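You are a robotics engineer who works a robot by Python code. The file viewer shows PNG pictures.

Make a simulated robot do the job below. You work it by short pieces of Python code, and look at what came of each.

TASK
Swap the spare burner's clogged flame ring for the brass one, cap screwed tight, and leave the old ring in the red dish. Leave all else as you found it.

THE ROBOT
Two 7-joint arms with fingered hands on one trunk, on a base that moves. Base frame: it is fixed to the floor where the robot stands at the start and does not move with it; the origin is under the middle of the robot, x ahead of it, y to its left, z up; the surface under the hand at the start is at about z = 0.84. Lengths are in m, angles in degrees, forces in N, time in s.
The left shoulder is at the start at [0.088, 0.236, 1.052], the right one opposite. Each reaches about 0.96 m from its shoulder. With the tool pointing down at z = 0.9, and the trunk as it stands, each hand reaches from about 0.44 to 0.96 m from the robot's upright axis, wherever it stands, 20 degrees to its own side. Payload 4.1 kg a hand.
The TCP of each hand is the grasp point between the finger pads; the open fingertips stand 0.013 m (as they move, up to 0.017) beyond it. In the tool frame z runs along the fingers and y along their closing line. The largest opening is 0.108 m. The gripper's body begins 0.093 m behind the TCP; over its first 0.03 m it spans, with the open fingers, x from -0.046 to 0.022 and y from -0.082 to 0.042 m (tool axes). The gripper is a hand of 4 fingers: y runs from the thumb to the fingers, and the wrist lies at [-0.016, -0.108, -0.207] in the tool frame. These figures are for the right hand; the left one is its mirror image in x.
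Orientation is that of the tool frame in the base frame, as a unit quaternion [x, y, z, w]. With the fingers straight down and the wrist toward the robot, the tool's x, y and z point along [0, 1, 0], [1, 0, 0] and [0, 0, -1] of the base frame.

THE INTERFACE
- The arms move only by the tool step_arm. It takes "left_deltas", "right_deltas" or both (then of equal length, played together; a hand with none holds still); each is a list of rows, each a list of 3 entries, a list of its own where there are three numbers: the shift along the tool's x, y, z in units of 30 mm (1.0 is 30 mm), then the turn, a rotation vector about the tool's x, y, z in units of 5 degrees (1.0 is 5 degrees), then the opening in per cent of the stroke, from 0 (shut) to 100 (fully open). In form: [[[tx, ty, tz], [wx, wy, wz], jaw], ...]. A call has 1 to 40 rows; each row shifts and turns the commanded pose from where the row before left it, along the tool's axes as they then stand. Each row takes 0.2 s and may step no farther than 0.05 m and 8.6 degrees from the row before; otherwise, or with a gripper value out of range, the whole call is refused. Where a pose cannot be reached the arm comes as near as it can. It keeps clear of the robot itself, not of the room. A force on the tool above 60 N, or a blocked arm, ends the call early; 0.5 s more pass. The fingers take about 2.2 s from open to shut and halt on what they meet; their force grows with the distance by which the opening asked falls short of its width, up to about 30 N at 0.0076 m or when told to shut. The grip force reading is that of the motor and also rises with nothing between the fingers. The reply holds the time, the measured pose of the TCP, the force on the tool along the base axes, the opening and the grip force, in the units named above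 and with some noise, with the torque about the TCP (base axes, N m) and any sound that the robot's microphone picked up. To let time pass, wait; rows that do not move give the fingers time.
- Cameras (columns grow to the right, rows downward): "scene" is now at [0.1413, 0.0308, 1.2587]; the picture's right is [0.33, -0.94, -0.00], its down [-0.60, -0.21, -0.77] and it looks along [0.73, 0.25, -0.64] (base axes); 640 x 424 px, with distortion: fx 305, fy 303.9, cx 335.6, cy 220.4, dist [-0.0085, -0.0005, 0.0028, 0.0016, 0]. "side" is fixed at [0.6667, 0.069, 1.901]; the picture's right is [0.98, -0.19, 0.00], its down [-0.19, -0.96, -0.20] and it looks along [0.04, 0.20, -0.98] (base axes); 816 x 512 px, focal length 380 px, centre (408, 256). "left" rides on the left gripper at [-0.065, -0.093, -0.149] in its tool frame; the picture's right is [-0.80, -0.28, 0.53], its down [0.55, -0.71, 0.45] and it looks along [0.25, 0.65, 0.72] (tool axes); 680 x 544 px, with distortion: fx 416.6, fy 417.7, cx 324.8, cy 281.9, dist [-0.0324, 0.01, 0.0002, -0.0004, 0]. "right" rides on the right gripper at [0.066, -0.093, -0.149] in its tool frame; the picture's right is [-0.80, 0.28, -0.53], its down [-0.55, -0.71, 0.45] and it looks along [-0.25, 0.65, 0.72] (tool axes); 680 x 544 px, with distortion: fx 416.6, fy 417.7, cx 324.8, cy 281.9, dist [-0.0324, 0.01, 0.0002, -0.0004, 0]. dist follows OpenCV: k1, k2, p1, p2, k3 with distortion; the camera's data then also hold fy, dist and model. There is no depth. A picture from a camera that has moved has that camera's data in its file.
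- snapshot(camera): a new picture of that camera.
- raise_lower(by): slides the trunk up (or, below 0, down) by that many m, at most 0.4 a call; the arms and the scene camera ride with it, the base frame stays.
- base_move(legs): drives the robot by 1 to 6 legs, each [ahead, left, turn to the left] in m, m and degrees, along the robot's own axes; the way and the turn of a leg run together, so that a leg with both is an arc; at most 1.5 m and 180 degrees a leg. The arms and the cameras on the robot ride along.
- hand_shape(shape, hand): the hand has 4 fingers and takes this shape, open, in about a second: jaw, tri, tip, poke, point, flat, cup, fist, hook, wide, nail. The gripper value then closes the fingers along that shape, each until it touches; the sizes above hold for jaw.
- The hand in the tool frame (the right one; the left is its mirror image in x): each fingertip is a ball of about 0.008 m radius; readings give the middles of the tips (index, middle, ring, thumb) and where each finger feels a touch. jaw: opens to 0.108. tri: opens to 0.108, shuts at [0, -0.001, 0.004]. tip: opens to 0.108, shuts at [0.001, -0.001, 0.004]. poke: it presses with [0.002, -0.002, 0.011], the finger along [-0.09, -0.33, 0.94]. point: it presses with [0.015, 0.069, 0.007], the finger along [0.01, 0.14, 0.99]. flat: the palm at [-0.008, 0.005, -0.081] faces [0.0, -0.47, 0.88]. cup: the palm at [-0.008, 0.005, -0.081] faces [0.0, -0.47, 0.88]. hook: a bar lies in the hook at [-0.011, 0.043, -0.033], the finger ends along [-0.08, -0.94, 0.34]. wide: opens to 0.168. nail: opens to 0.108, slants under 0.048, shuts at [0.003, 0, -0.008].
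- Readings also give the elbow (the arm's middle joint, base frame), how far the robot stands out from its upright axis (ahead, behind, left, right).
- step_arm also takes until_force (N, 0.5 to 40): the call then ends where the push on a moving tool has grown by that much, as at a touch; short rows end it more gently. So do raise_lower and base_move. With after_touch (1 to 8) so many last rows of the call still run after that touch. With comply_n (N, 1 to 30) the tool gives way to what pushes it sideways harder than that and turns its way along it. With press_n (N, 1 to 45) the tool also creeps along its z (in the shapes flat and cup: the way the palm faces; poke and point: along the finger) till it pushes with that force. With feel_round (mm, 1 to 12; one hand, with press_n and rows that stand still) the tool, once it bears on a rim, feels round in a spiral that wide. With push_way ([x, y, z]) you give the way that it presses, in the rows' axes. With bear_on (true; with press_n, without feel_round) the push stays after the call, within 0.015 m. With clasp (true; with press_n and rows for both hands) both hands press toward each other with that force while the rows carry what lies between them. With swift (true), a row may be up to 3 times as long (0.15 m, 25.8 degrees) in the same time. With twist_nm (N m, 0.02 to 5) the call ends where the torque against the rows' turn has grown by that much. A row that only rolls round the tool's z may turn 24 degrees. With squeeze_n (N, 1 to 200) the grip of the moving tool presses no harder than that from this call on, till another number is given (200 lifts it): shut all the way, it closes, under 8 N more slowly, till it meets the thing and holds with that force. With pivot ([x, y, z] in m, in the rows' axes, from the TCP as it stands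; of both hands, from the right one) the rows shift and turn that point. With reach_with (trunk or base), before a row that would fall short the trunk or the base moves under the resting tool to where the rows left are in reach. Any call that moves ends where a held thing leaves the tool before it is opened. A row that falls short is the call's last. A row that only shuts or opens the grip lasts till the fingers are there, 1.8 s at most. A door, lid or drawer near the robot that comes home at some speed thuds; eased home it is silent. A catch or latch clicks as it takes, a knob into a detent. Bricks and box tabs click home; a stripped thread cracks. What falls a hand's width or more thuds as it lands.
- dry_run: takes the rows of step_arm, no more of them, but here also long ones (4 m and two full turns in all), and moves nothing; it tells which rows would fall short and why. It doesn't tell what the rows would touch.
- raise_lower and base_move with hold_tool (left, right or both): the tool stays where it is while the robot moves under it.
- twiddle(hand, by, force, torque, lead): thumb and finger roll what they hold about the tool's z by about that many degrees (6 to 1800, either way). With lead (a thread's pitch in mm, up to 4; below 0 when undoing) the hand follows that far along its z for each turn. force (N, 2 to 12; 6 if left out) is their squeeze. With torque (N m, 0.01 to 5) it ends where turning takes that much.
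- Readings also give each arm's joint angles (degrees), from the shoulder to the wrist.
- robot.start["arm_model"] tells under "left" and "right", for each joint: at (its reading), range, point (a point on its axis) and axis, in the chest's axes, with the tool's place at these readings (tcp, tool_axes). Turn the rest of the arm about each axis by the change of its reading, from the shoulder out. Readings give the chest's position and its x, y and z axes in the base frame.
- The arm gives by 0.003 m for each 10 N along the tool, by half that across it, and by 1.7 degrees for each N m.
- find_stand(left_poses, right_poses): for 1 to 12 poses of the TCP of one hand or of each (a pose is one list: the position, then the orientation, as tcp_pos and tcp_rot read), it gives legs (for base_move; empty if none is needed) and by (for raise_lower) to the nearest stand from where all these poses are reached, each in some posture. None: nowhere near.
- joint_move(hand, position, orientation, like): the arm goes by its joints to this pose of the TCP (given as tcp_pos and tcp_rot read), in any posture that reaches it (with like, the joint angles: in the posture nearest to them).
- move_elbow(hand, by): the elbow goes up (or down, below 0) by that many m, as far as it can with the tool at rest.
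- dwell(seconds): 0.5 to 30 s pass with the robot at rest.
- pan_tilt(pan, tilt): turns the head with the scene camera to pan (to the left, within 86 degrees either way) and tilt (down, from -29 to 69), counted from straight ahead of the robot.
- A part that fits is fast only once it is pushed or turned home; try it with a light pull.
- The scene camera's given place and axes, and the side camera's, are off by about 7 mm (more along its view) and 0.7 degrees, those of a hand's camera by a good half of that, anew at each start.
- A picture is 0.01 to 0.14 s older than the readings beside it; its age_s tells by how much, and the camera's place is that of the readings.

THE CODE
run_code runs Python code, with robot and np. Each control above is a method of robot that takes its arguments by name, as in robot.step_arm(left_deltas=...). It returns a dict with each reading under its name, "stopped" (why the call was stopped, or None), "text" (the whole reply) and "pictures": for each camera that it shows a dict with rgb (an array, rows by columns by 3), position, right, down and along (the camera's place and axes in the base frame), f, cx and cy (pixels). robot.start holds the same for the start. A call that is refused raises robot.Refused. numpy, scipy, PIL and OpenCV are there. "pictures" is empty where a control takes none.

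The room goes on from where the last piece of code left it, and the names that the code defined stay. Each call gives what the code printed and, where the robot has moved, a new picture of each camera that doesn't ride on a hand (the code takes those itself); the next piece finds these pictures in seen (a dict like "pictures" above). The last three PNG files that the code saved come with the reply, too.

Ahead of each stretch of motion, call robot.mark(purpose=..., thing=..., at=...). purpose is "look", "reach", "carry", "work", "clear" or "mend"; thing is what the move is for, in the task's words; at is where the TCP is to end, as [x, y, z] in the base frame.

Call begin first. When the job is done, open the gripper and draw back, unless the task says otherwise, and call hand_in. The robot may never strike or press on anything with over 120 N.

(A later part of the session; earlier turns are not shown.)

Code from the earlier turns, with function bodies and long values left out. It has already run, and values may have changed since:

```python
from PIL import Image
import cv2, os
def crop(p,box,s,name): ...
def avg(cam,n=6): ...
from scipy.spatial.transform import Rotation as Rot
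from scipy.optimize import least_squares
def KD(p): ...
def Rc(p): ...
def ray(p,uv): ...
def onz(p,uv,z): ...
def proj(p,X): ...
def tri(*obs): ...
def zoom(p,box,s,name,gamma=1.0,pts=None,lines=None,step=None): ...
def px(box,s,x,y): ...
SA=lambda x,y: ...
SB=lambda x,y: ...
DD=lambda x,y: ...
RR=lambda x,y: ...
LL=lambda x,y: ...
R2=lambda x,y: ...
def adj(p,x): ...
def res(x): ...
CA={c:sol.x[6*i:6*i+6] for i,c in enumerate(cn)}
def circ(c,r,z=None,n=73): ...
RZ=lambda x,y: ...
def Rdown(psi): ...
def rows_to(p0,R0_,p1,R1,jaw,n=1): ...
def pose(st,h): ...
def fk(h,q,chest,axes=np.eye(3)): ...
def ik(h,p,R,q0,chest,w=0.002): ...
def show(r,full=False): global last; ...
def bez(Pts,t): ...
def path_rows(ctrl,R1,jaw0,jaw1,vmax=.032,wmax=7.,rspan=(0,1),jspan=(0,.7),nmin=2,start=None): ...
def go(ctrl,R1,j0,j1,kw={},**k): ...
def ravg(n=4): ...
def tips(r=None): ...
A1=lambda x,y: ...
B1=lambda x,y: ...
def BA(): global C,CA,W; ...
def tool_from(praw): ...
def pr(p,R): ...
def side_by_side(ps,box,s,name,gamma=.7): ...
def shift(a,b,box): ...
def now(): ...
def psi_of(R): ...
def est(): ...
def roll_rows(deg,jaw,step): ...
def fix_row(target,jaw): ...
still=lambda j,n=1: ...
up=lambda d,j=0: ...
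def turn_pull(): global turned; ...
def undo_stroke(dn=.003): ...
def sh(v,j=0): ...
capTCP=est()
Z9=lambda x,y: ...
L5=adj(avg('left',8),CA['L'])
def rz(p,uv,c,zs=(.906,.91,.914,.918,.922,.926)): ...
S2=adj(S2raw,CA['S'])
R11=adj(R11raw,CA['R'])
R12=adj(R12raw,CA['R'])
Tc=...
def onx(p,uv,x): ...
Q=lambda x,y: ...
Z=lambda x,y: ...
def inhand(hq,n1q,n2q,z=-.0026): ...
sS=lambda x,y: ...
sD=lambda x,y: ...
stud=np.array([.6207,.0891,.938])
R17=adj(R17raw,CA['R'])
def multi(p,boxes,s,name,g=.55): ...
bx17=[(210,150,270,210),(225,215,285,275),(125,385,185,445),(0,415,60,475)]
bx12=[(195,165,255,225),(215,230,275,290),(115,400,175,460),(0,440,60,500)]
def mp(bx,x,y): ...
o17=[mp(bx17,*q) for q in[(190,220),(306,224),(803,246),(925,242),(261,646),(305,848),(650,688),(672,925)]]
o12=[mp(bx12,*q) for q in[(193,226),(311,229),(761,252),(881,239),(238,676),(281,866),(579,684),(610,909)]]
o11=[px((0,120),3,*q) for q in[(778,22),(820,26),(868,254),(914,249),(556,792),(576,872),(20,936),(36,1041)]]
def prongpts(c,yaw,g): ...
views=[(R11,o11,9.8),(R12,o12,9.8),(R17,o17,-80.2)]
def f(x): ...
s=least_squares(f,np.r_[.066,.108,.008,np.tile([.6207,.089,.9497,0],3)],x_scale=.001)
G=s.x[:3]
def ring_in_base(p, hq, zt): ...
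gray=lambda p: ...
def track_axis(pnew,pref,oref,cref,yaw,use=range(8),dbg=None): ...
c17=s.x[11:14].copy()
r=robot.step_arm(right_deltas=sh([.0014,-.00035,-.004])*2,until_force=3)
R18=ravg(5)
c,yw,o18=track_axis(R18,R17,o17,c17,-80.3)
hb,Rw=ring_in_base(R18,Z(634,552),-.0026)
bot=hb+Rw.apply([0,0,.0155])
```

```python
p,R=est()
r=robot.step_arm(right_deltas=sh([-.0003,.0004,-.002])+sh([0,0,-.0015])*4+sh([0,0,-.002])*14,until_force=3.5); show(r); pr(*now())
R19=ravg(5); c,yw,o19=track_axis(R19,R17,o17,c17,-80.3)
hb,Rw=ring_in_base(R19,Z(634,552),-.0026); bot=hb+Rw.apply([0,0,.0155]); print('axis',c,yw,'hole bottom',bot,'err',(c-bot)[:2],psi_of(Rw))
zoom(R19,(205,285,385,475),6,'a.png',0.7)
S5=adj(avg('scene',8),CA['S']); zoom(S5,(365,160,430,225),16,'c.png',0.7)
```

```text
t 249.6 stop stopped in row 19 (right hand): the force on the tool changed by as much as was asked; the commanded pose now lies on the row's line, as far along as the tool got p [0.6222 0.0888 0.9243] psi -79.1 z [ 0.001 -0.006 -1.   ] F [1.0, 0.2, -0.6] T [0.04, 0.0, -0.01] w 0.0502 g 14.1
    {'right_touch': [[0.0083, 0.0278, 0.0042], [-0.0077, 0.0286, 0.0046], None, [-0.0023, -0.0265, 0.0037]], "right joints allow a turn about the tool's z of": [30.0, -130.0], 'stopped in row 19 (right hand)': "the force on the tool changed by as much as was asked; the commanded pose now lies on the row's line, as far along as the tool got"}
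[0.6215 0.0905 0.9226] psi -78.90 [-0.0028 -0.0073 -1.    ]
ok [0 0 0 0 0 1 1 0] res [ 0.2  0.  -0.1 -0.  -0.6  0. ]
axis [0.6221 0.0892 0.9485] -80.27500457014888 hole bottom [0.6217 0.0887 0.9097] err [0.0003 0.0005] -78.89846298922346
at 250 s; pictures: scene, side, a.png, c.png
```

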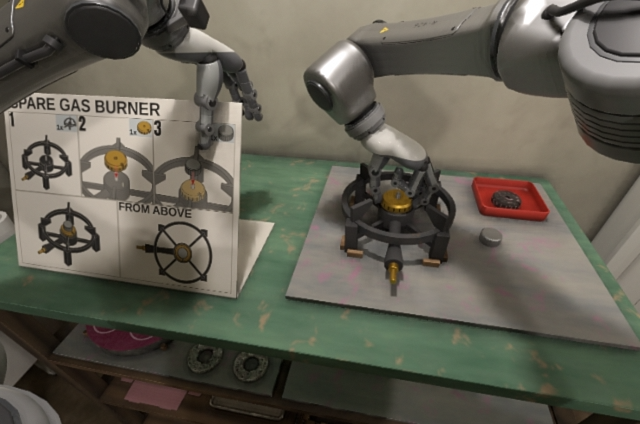

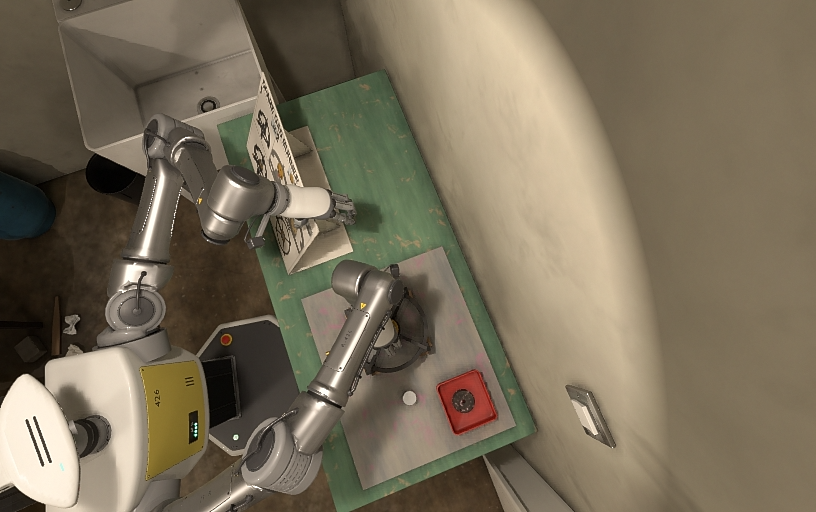

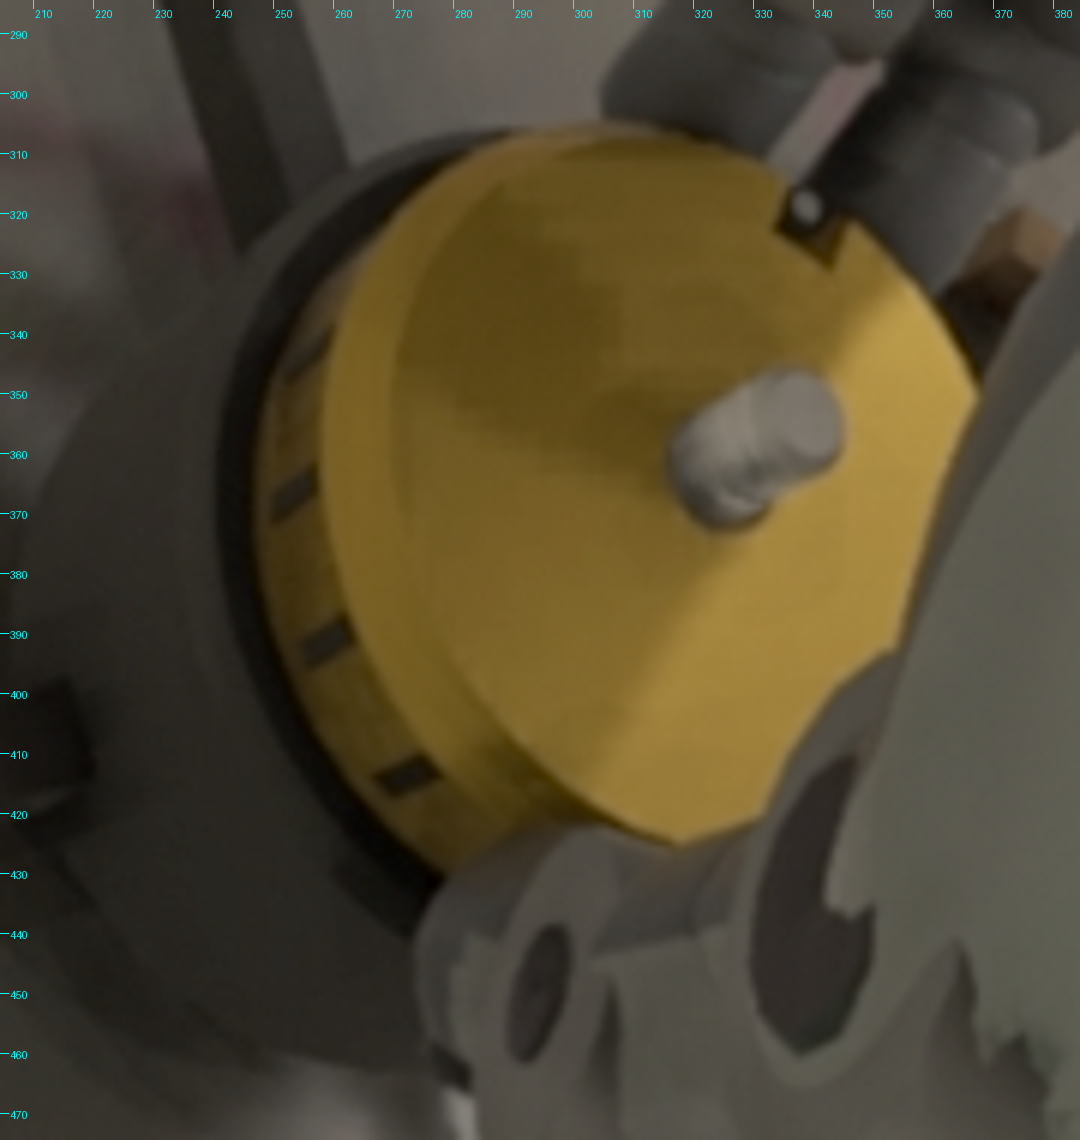

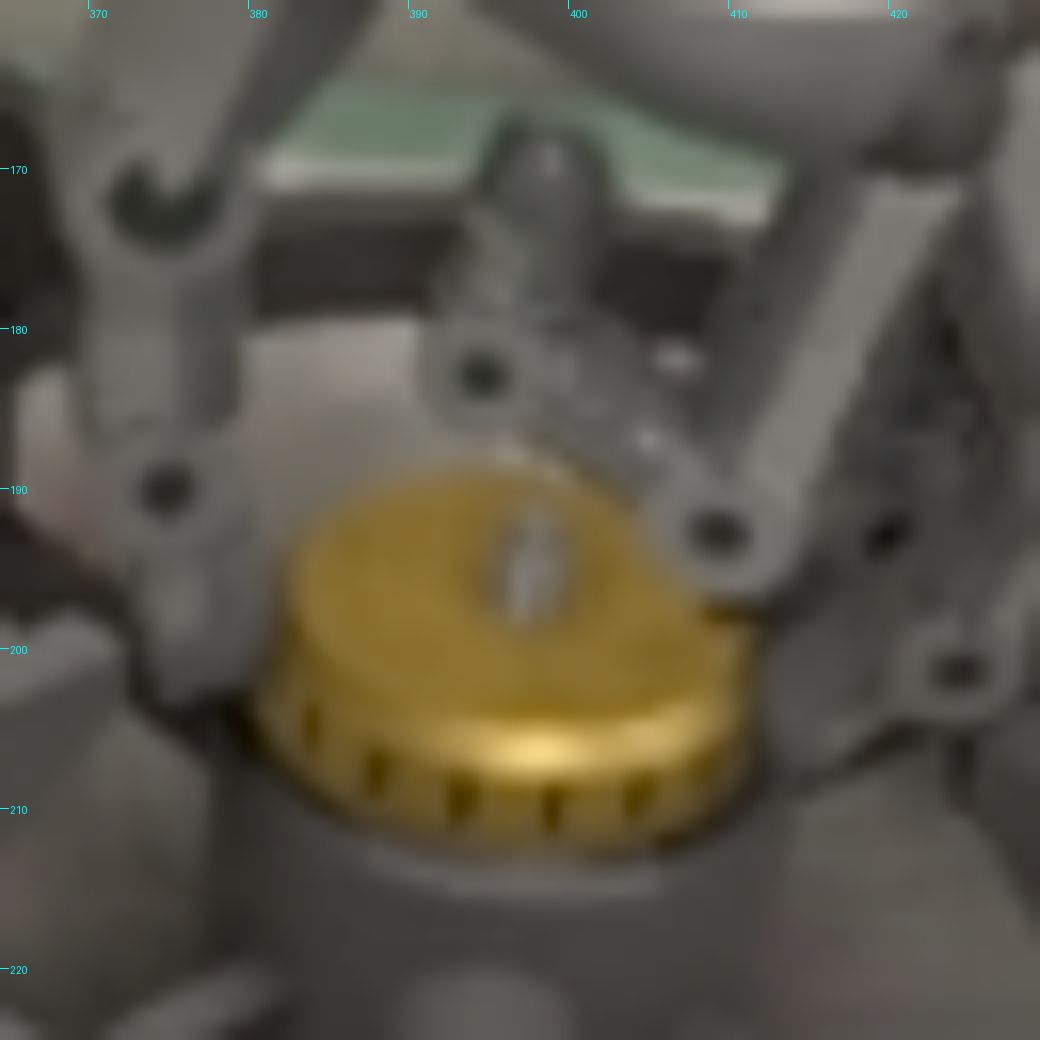

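```python
robot.mark(purpose='work',thing='brass flame ring',at=[.6215,.09,.9225])
p,R=est()
r=robot.step_arm(right_deltas=sh([0,0,-.001])*5,until_force=8); show(r); pr(*now())
robot.mark(purpose='clear',thing='brass flame ring',at=[.6215,.09,.98])
r=robot.step_arm(right_deltas=still(62)); show(r)
R20=ravg(5); zoom(R20,(205,285,385,475),6,'a.png',0.7)
S6=adj(avg('scene',8),CA['S']); D6=adj(avg('side',8),CA['D'])
zoom(S6,(470,218,510,255),20,'b.png',.8); zoom(D6,(395,385,423,412),25,'c.png',.9)
```

```text
t 251.2 stop stopped in row 5 (right hand): the force on the tool changed by as much as was asked; the commanded pose now lies on the row's line, as far along as the tool got p [0.622  0.0888 0.9239] psi -79.2 z [-0.002 -0.004 -1.   ] F [0.5, -0.2, 0.1] T [0.0, -0.02, -0.03] w 0.0505 g 13.9
    {'right_touch': [[0.0086, 0.0277, 0.0036], [-0.0065, 0.0287, 0.0037], None, [-0.0018, -0.0274, 0.0034]], "right joints allow a turn about the tool's z of": [30.0, -130.0], 'stopped in row 5 (right hand)': "the force on the tool changed by as much as was asked; the commanded pose now lies on the row's line, as far along as the tool got"}
[0.6204 0.0901 0.9236] psi -79.18 [-0.002  -0.0056 -1.    ]
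t 252.7 stop None p [0.6217 0.0905 0.9227] psi -79.3 z [-0.002 -0.004 -1.   ] F [0.1, 0.0, 0.3] T [0.02, 0.0, 0.01] w 0.0676 g 0.0
    {'left_mean force': [-0.04, -0.17, 0.02], 'right_mean force': [0.24, 0.1, 0.33], "right joints allow a turn about the tool's z of": [30.0, -130.0]}
at 253 s; pictures: scene, side, a.png, b.png, c.png
```

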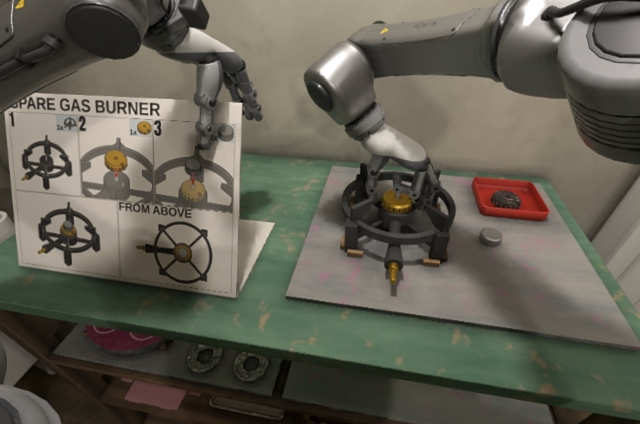

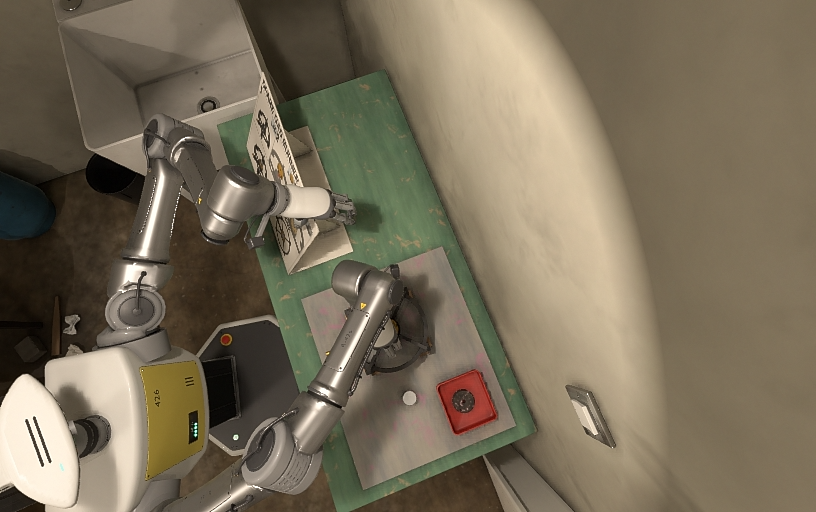

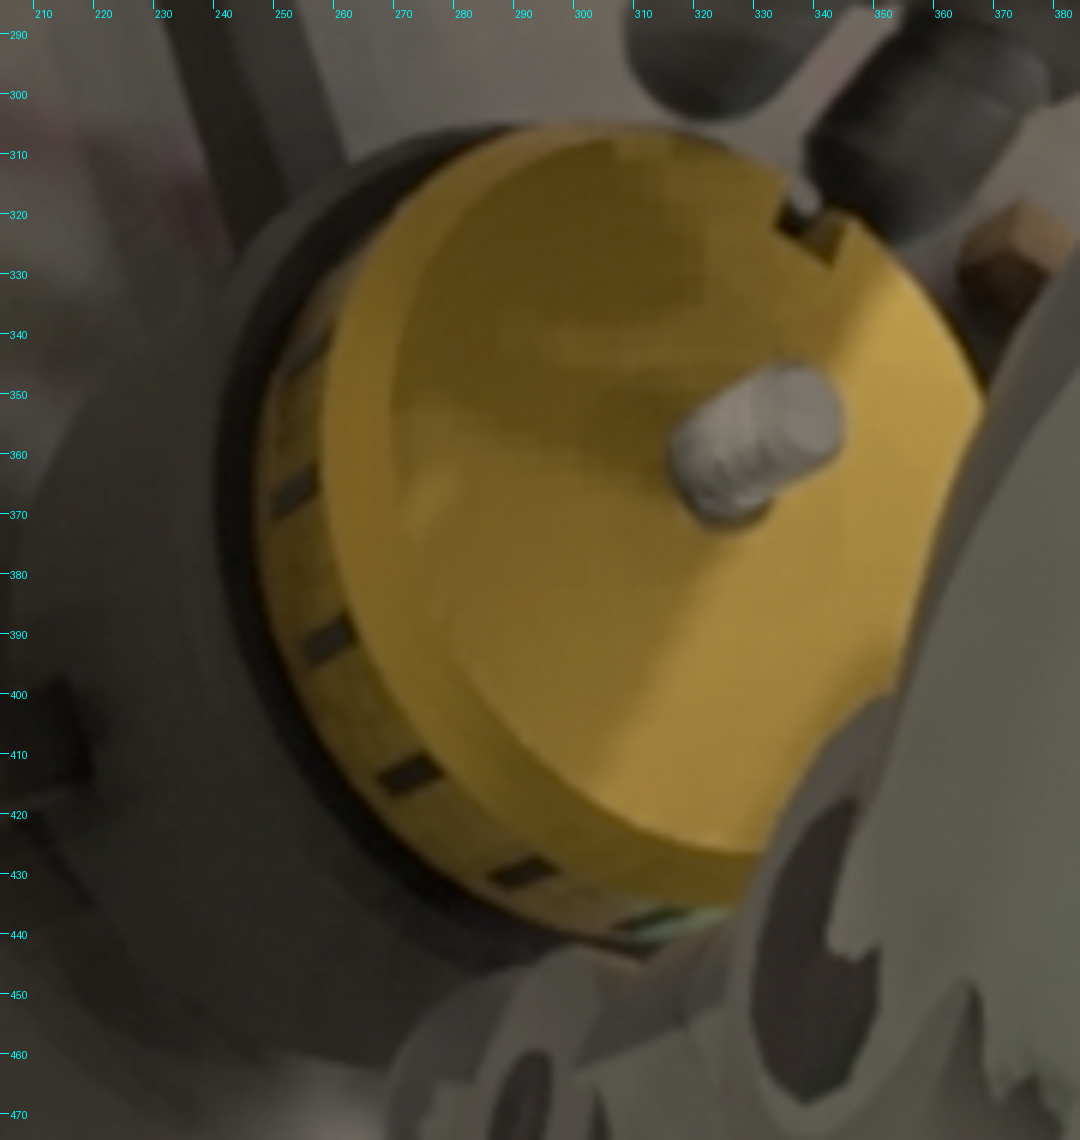

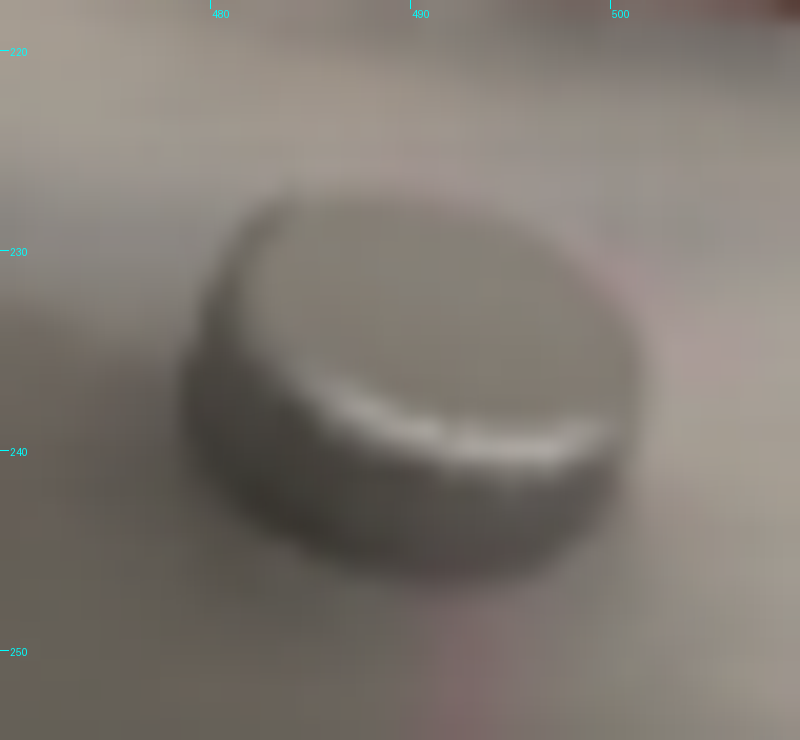

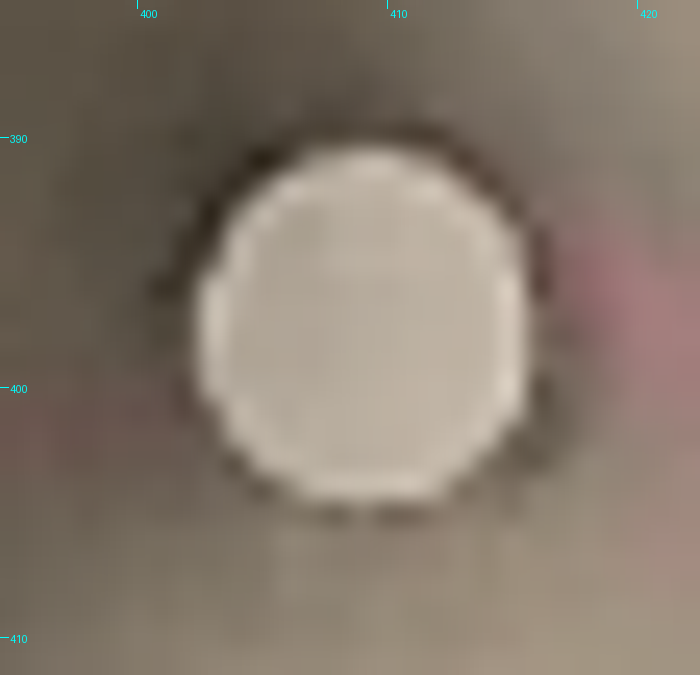

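```python
cp=tri((S6,px((470,218),20,442,312)),(D6,px((395,385),25,363,325))); print(cp)
cp=onz(D6,px((395,385),25,363,325),.871); print(cp,onz(R17,px((0,130),2.6,868,260),.871),capTCP[0])
cp=np.array([.6437,-.0932,.871])
robot.mark(purpose='reach',thing='cap',at=[.6437,-.0932,.867])
p,R=est()
rows=path_rows([[p[0],p[1],1.0],[p[0],p[1],1.06],[cp[0],cp[1],1.04],[cp[0],cp[1],.99],[cp[0],cp[1],.90]],Rdown(30),62,52,start=(p,R),vmax=.03,wmax=8.3,rspan=(.14,.97),jspan=(.3,.7))
print(np.c_[path_rows.tr,np.hypot(*(path_rows.tr-stud)[:,:2].T),np.cumsum([q[1][2]*5 for q in rows])]); d=robot.dry_run(right_deltas=rows); print(d['text'])
```

```text
(array([ 0.6439, -0.0899,  0.871 ]), [0.0, 0.0])
[ 0.6439 -0.0899  0.871 ] [ 0.6447 -0.0891  0.871 ] [ 0.643  -0.0935  0.8656]
[[   0.621     0.0902    0.9248    0.0011    0.    ]
 [   0.621     0.0902    0.9304    0.0011    0.    ]
 [   0.621     0.0901    0.9397    0.001     0.    ]
 [   0.6211    0.0893    0.9527    0.0005   -0.7396]
 [   0.6214    0.0868    0.9693    0.0024   -3.2213]
 [   0.6222    0.0801    0.988     0.0091   -7.4507]
 [   0.6238    0.0679    1.0042    0.0215  -13.4278]
 [   0.6258    0.0511    1.0157    0.0383  -21.0425]
 [   0.6282    0.0319    1.0222    0.0577  -29.0207]
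 [   0.6307    0.0118    1.0246    0.078   -36.9989]
 [   0.6332   -0.0085    1.0234    0.0984  -44.9771]
 [   0.6357   -0.0283    1.0189    0.1183  -52.9553]
 [   0.638    -0.047     1.0109    0.1372  -60.9335]
 [   0.64     -0.0637    0.9994    0.154   -68.9117]
 [   0.6417   -0.0771    0.9841    0.1675  -76.8899]
 [   0.6428   -0.0861    0.9658    0.1766  -84.8681]
 [   0.6434   -0.0909    0.9464    0.1814  -92.8021]
 [   0.6436   -0.0926    0.9298    0.1832  -99.5132]
 [   0.6437   -0.0931    0.9167    0.1836 -104.4767]
 [   0.6437   -0.0932    0.9074    0.1837 -107.6924]
 [   0.6437   -0.0932    0.9019    0.1837 -109.1605]
 [   0.6437   -0.0932    0.9       0.1837 -109.2615]]
every row is in reach
right fingertips at the last pose, as now bent (base frame): [[0.675, -0.063, 0.896], [0.685, -0.08, 0.895], [0.652, -0.12, 0.96], [0.61, -0.117, 0.897]]
at 253 s; pictures: scene, side
```

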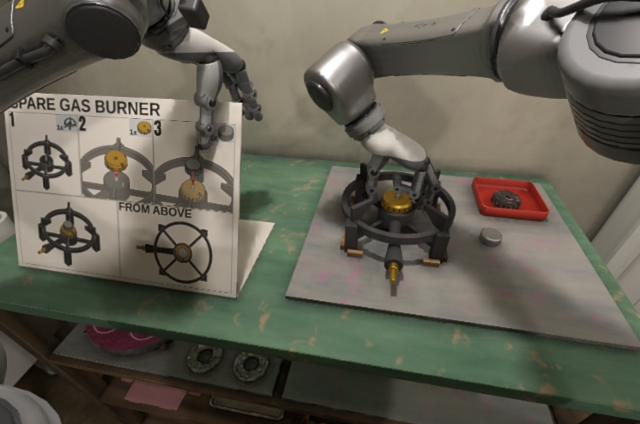

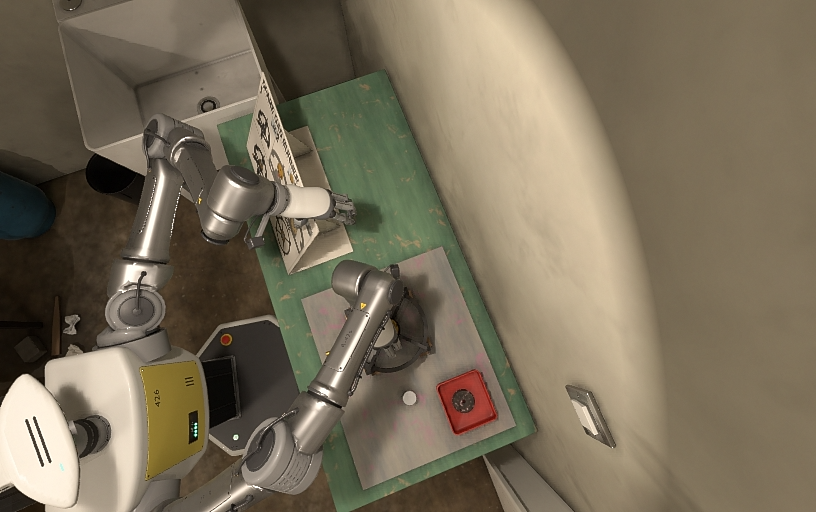

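```python
cp=np.array([.644,-.0897,.871])
robot.mark(purpose='reach',thing='cap',at=[.644,-.0897,.867])
rows=path_rows([[p[0],p[1],1.0],[p[0],p[1],1.06],[cp[0],cp[1],1.04],[cp[0],cp[1],.99],[cp[0],cp[1],.898]],Rdown(30),62,52,start=(p,R),vmax=.03,wmax=8.3,rspan=(.14,.97),jspan=(.3,.7))
r=robot.step_arm(right_deltas=rows); show(r); pr(*now())
R21=ravg(5); zoom(R21,(220,280,380,470),6,'a.png',0.8,lines=[proj(R21,circ(cp,.0168)),proj(R21,circ(cp,.0185,.853))],pts=proj(R21,tips()))
S7=adj(avg('scene',8),CA['S']); L7=avg('left',8)
side_by_side([S2,S7],(372,178,420,222),14,'b.png'); side_by_side([L5,L7],(625,95,680,180),10,'c.png')
```

```text
t 257.5 stop None p [ 0.6463 -0.0907  0.8995] psi 30.0 z [-0.001 -0.002 -1.   ] F [0.2, -0.9, 0.0] T [-0.03, -0.01, -0.01] w 0.0569 g 0.0
    {"right joints allow a turn about the tool's z of": [350.0, -10.0]}
[ 0.6448 -0.0895  0.899 ] psi 29.87 [-0.0001 -0.0023 -1.    ]
at 258 s; pictures: scene, side, a.png, b.png, c.png
```

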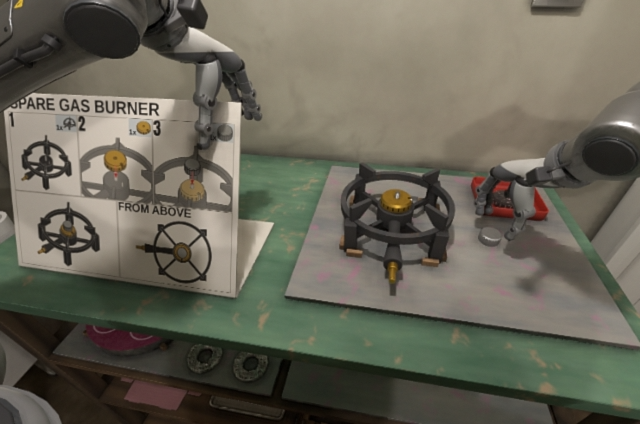

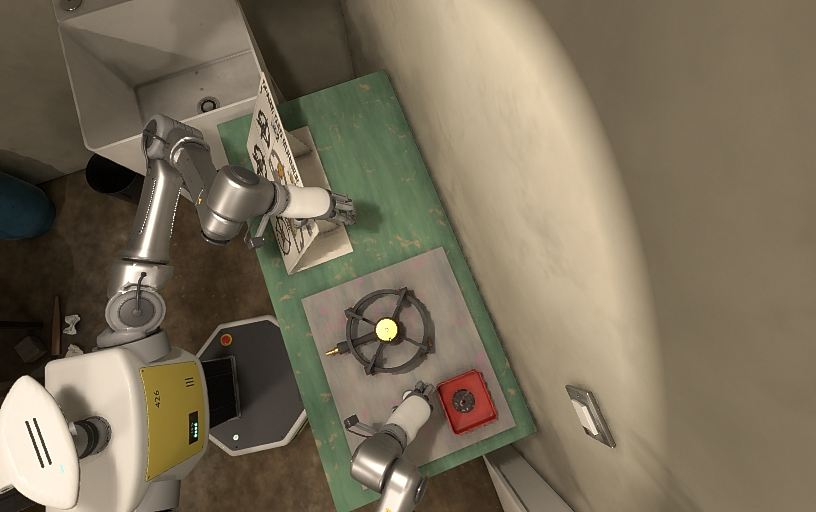

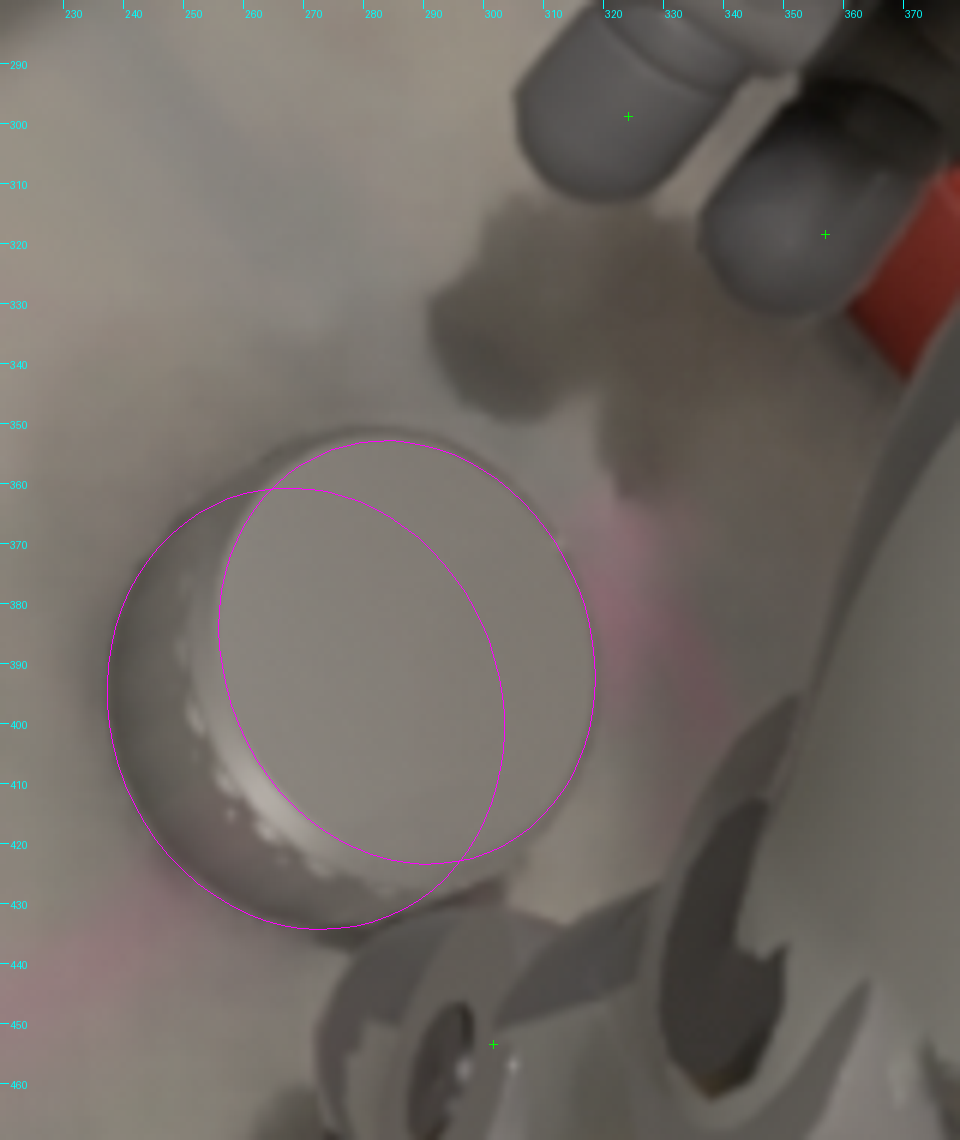

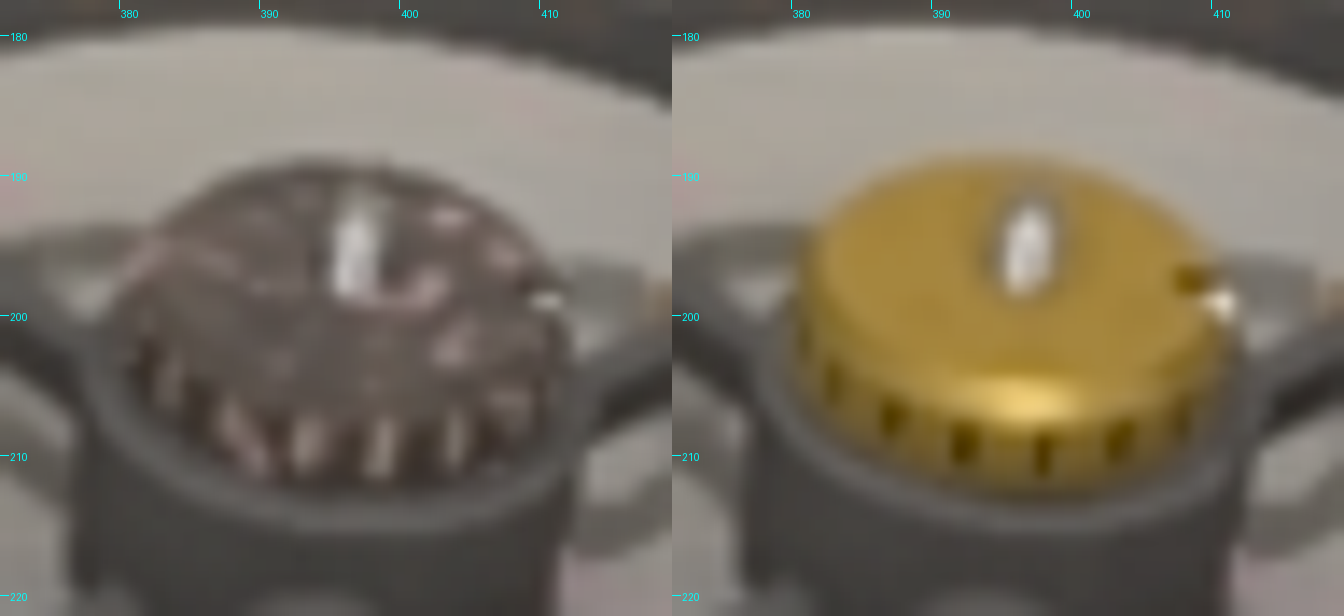

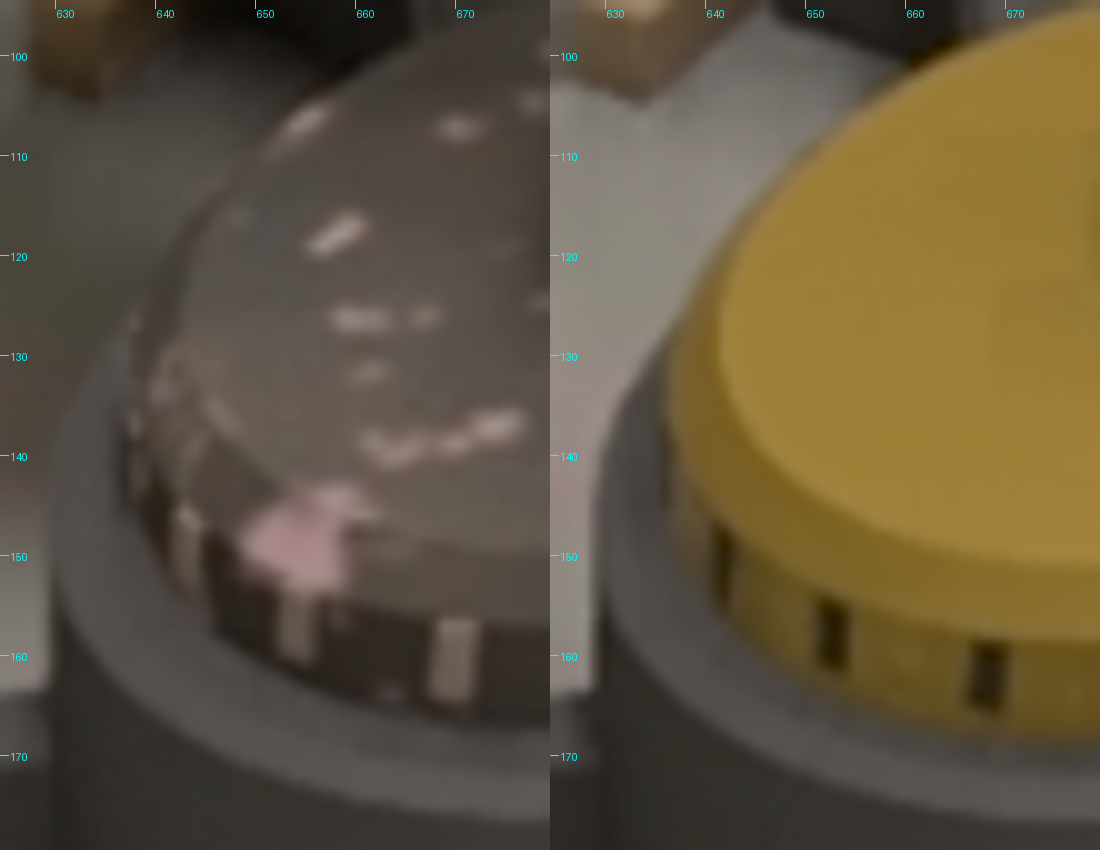

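```python
r=go([[.6438,-.0897,.885],[.6438,-.0897,.8675]],Rdown(30),52,45,start=est(),kw=dict(until_force=3),vmax=.009); pr(*now())
p,R=est(); e=np.array([.644,-.0897,.8675])-p; print('err',e)
rows=(sh(e,40) if np.linalg.norm(e)>.0015 else [])+still(0)+still(0,2)
r=robot.step_arm(right_deltas=rows,squeeze_n=12); show(r); pr(*now()); print(r['right_fingertips'])
R22=ravg(6); zoom(R22,(250,295,380,445),8,'a.png',0.8,pts=proj(R22,tips()))
```

```text
t 259.3 stop None p [ 0.6448 -0.0887  0.8675] psi 29.8 z [-0.001 -0.002 -1.   ] F [0.5, -0.3, 0.8] T [0.02, 0.0, 0.04] w 0.0488 g 0.1
    {"right joints allow a turn about the tool's z of": [350.0, -10.0]}
[ 0.6426 -0.0882  0.8663] psi 29.86 [ 0.     -0.0008 -1.    ]
err [ 0.0003 -0.0012  0.0006]
t 261.0 stop None p [ 0.6447 -0.0888  0.8674] psi 29.8 z [-0.001 -0.002 -1.   ] F [0.2, -1.4, 0.6] T [0.02, -0.02, 0.02] w 0.0309 g 9.0
    {'left_mean force': [0.01, 0.03, -0.02], 'right_mean force': [0.26, -0.08, -0.01], 'right_touch': [[0.0066, 0.0143, 0.0036], [-0.0062, 0.0189, 0.005], None, [-0.0007, -0.0172, 0.0025]], "right joints allow a turn about the tool's z of": [350.0, -10.0]}
[ 0.6425 -0.0883  0.8663] psi 29.86 [ 0.0006 -0.0011 -1.    ]
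[[0.0088, 0.0204, 0.0041], [-0.0095, 0.0233, 0.0032], [-0.0273, -0.0071, -0.0649], [-0.0018, -0.0241, 0.0032]]
at 261 s; pictures: scene, side, a.png
```

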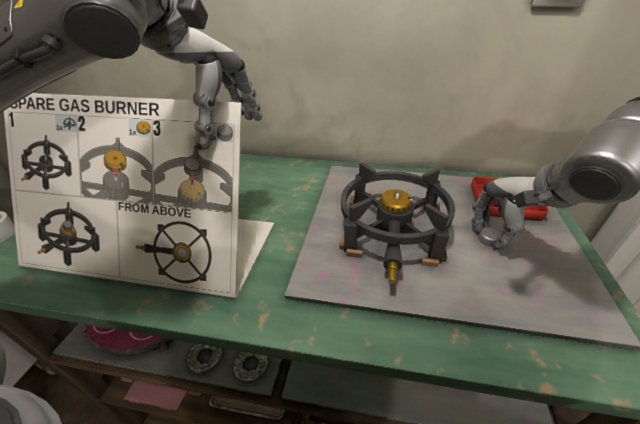

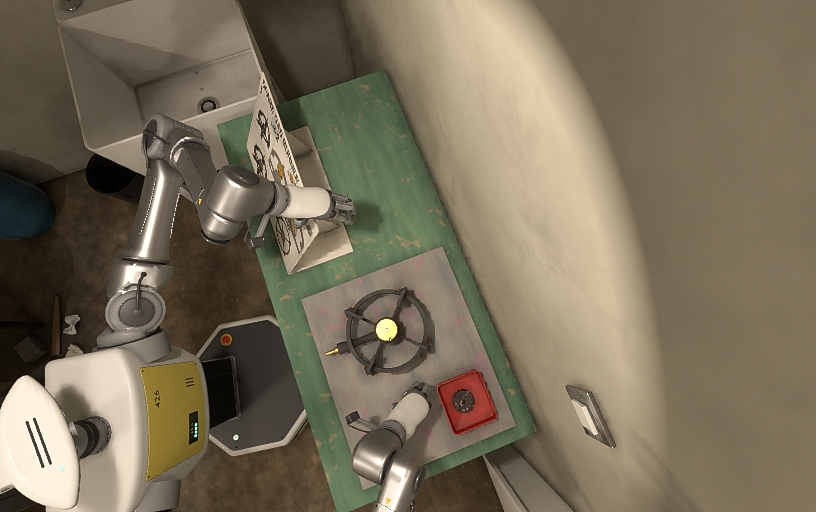

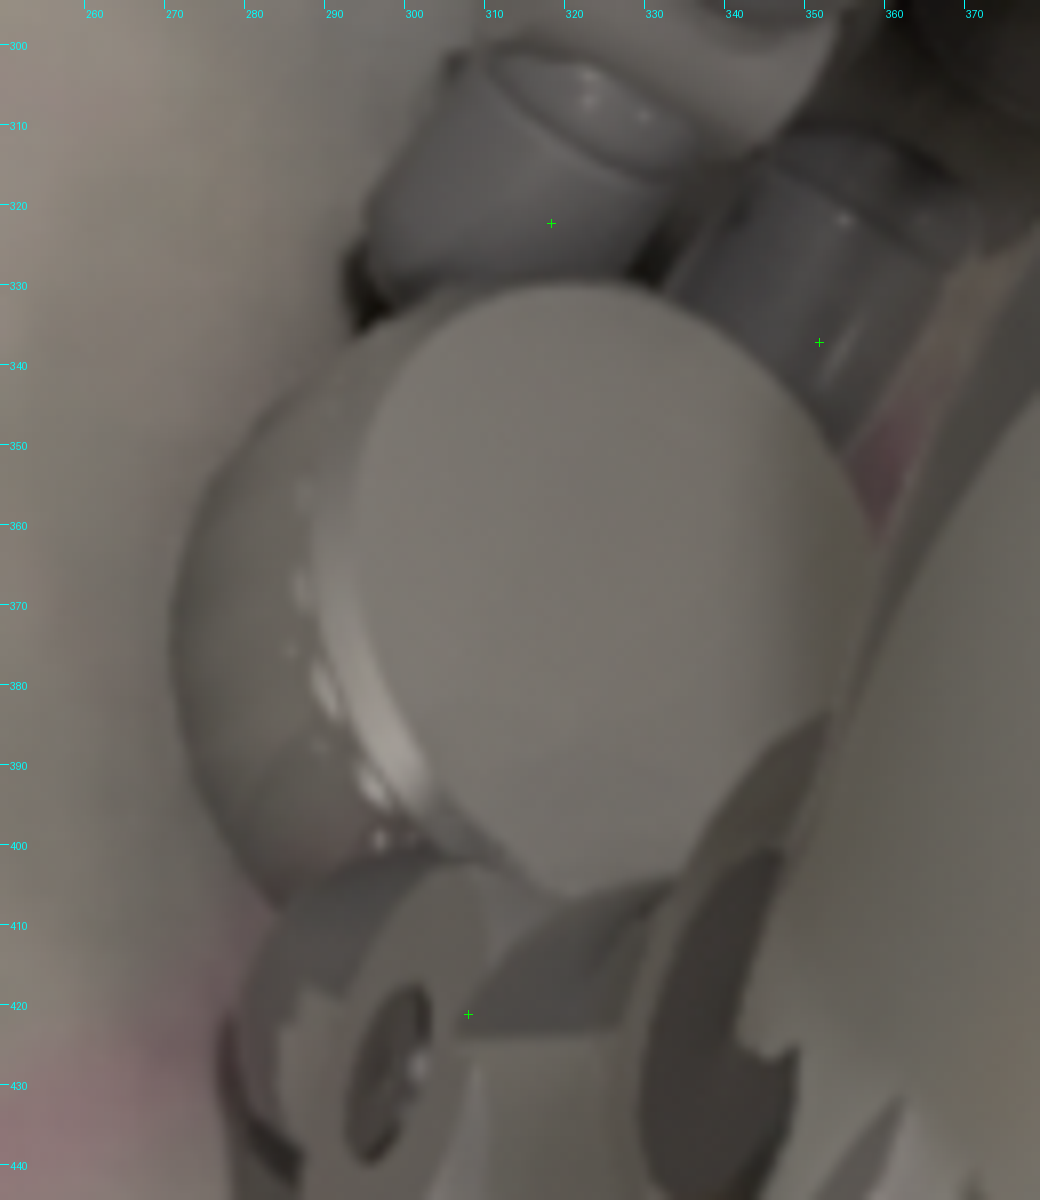

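```python
Y=lambda x,y:px((250,295),8,x,y)
top=[Y(*q) for q in[(575,282),(650,293),(740,337),(820,425),(470,303),(400,365),(358,460),(353,540),(375,660),(430,775),(500,848)]]
botm=[Y(*q) for q in[(300,385),(215,470),(175,570),(170,650),(190,760),(235,855),(275,905)]]
def fitcap(top,botm,z0=-.0042):
    def f(x):
        r=[(np.hypot(*(onz(Tc,q,x[2])[:2]-x[:2]))-x[3])/.0002 for q in top]+[(np.hypot(*(onz(Tc,q,x[2]+.018)[:2]-x[:2]))-.0185)/.0002 for q in botm]
        return r+[(x[2]-z0)/.0005,(x[3]-.0168)/.0003]
    s=least_squares(f,[0,0,z0,.0168],x_scale=.001); print(s.x,np.round(s.fun,1)); return s.x
cT=fitcap(top,botm)
psiC=38
tgt=np.array([.6213,.0888])-Rdown(psiC).apply([cT[0],cT[1],0])[:2]; print(tgt)
robot.mark(purpose='carry',thing='cap',at=[float(tgt[0]),float(tgt[1]),.946])
p,R=est()
rows=path_rows([[p[0],p[1],.98],[p[0],p[1]-.005,1.04],[tgt[0],tgt[1],1.02],[tgt[0],tgt[1],1.0],[tgt[0],tgt[1],.962]],Rdown(psiC),0,0,start=(p,R),vmax=.028,rspan=(.3,.9))
print(np.c_[path_rows.tr,np.hypot(*(path_rows.tr-stud)[:,:2].T)]); d=robot.dry_run(right_deltas=rows); print(d['text'])
```

```text
[-0.0017  0.0003 -0.004   0.0171] [-1.3 -0.6  0.8 -0.3 -0.1  0.1  0.3 -0.5 -0.4  1.2  1.3  2.   0.3  0.1 -0.5 -0.7 -0.5 -0.8  0.3  0.9]
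[0.6201 0.0899]
[[ 0.6436 -0.0886  0.8705  0.1791]
 [ 0.6436 -0.0886  0.8816  0.1791]
 [ 0.6436 -0.0883  0.9     0.1789]
 [ 0.6433 -0.0866  0.9255  0.1772]
 [ 0.6425 -0.081   0.9526  0.1715]
 [ 0.6408 -0.0684  0.977   0.1588]
 [ 0.6381 -0.0481  0.9953  0.1383]
 [ 0.6347 -0.0229  1.0061  0.1129]
 [ 0.6312  0.0041  1.0107  0.0857]
 [ 0.6276  0.0315  1.0103  0.058 ]
 [ 0.6242  0.0583  1.0048  0.031 ]
 [ 0.6213  0.0803  0.9926  0.0088]
 [ 0.6202  0.089   0.9767  0.0005]
 [ 0.6201  0.0899  0.9657  0.001 ]
 [ 0.6201  0.0899  0.962   0.001 ]]
every row is in reach
right fingertips at the last pose, as now bent (base frame): [[0.63, 0.109, 0.959], [0.643, 0.097, 0.959], [0.63, 0.063, 1.027], [0.601, 0.074, 0.959]]
at 261 s; pictures: scene, side
```

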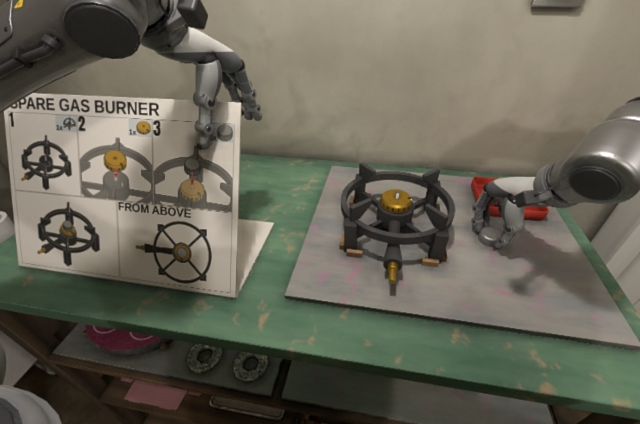

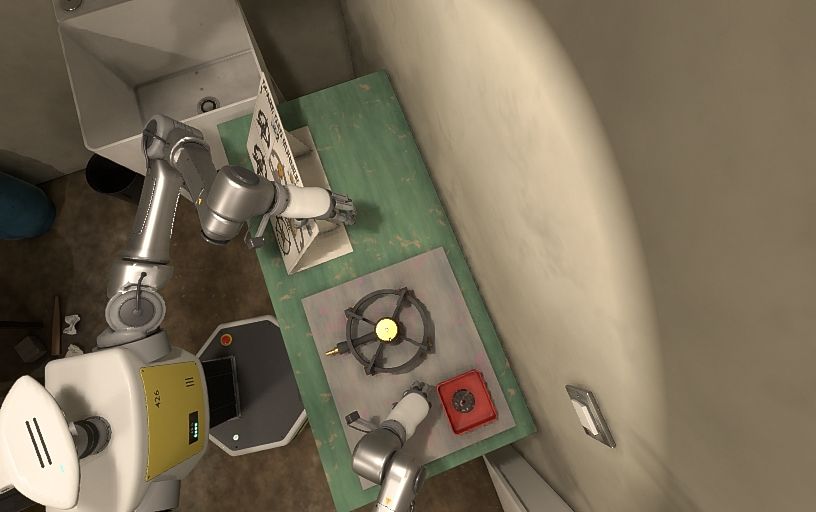

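```python
r=robot.step_arm(right_deltas=rows); show(r); pr(*now())
R23=ravg(6); X=prongpts(np.array([.6215,.0886,.9497]),9.8,G); g23=proj(R23,X); print(g23)
bx23=[(int(u)-30,int(v)-30,int(u)+30,int(v)+30) for u,v in g23.reshape(4,2,2).mean(1)]
bx23=[(max(b[0],0),b[1],max(b[0],0)+60,b[3]) for b in bx23]; print(bx23)
multi(R23,bx23,9,'a.png')
zoom(R23,(250,295,380,445),8,'b.png',0.8,lines=[proj(Tc,circ([cT[0],cT[1],cT[2]],cT[3])),proj(Tc,circ([cT[0],cT[1],cT[2]+.018],.0185))])
zoom(R23,(0,130,420,544),2.6,'c.png',0.6,pts=g23,lines=[proj(R23,circ([.6215,.0886,.926],.026))])
```

```text
t 264.5 stop None p [0.6182 0.0908 0.9644] psi 38.3 z [ 0.003  0.01  -1.   ] F [-0.7, -1.2, -1.3] T [0.01, -0.01, -0.01] w 0.0298 g 12.0
    {'right_touch': [[0.0068, 0.0151, 0.0031], [-0.0071, 0.0181, 0.0034], None, [-0.0011, -0.0182, 0.0009]], "right joints allow a turn about the tool's z of": [140.0, -10.0]}
[0.6173 0.091  0.9626] psi 38.21 [ 0.0026  0.0092 -1.    ]
[[319.2639 204.3624]
 [330.2021 209.5599]
 [315.4824 259.9659]
 [327.5889 264.9051]
 [173.185  330.9726]
 [168.3387 348.9783]
 [ 58.3673 298.5645]
 [ 49.5733 317.6722]]
[(294, 176, 354, 236), (291, 232, 351, 292), (140, 309, 200, 369), (23, 278, 83, 338)]
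at 264 s; pictures: scene, side, a.png, b.png, c.png
```

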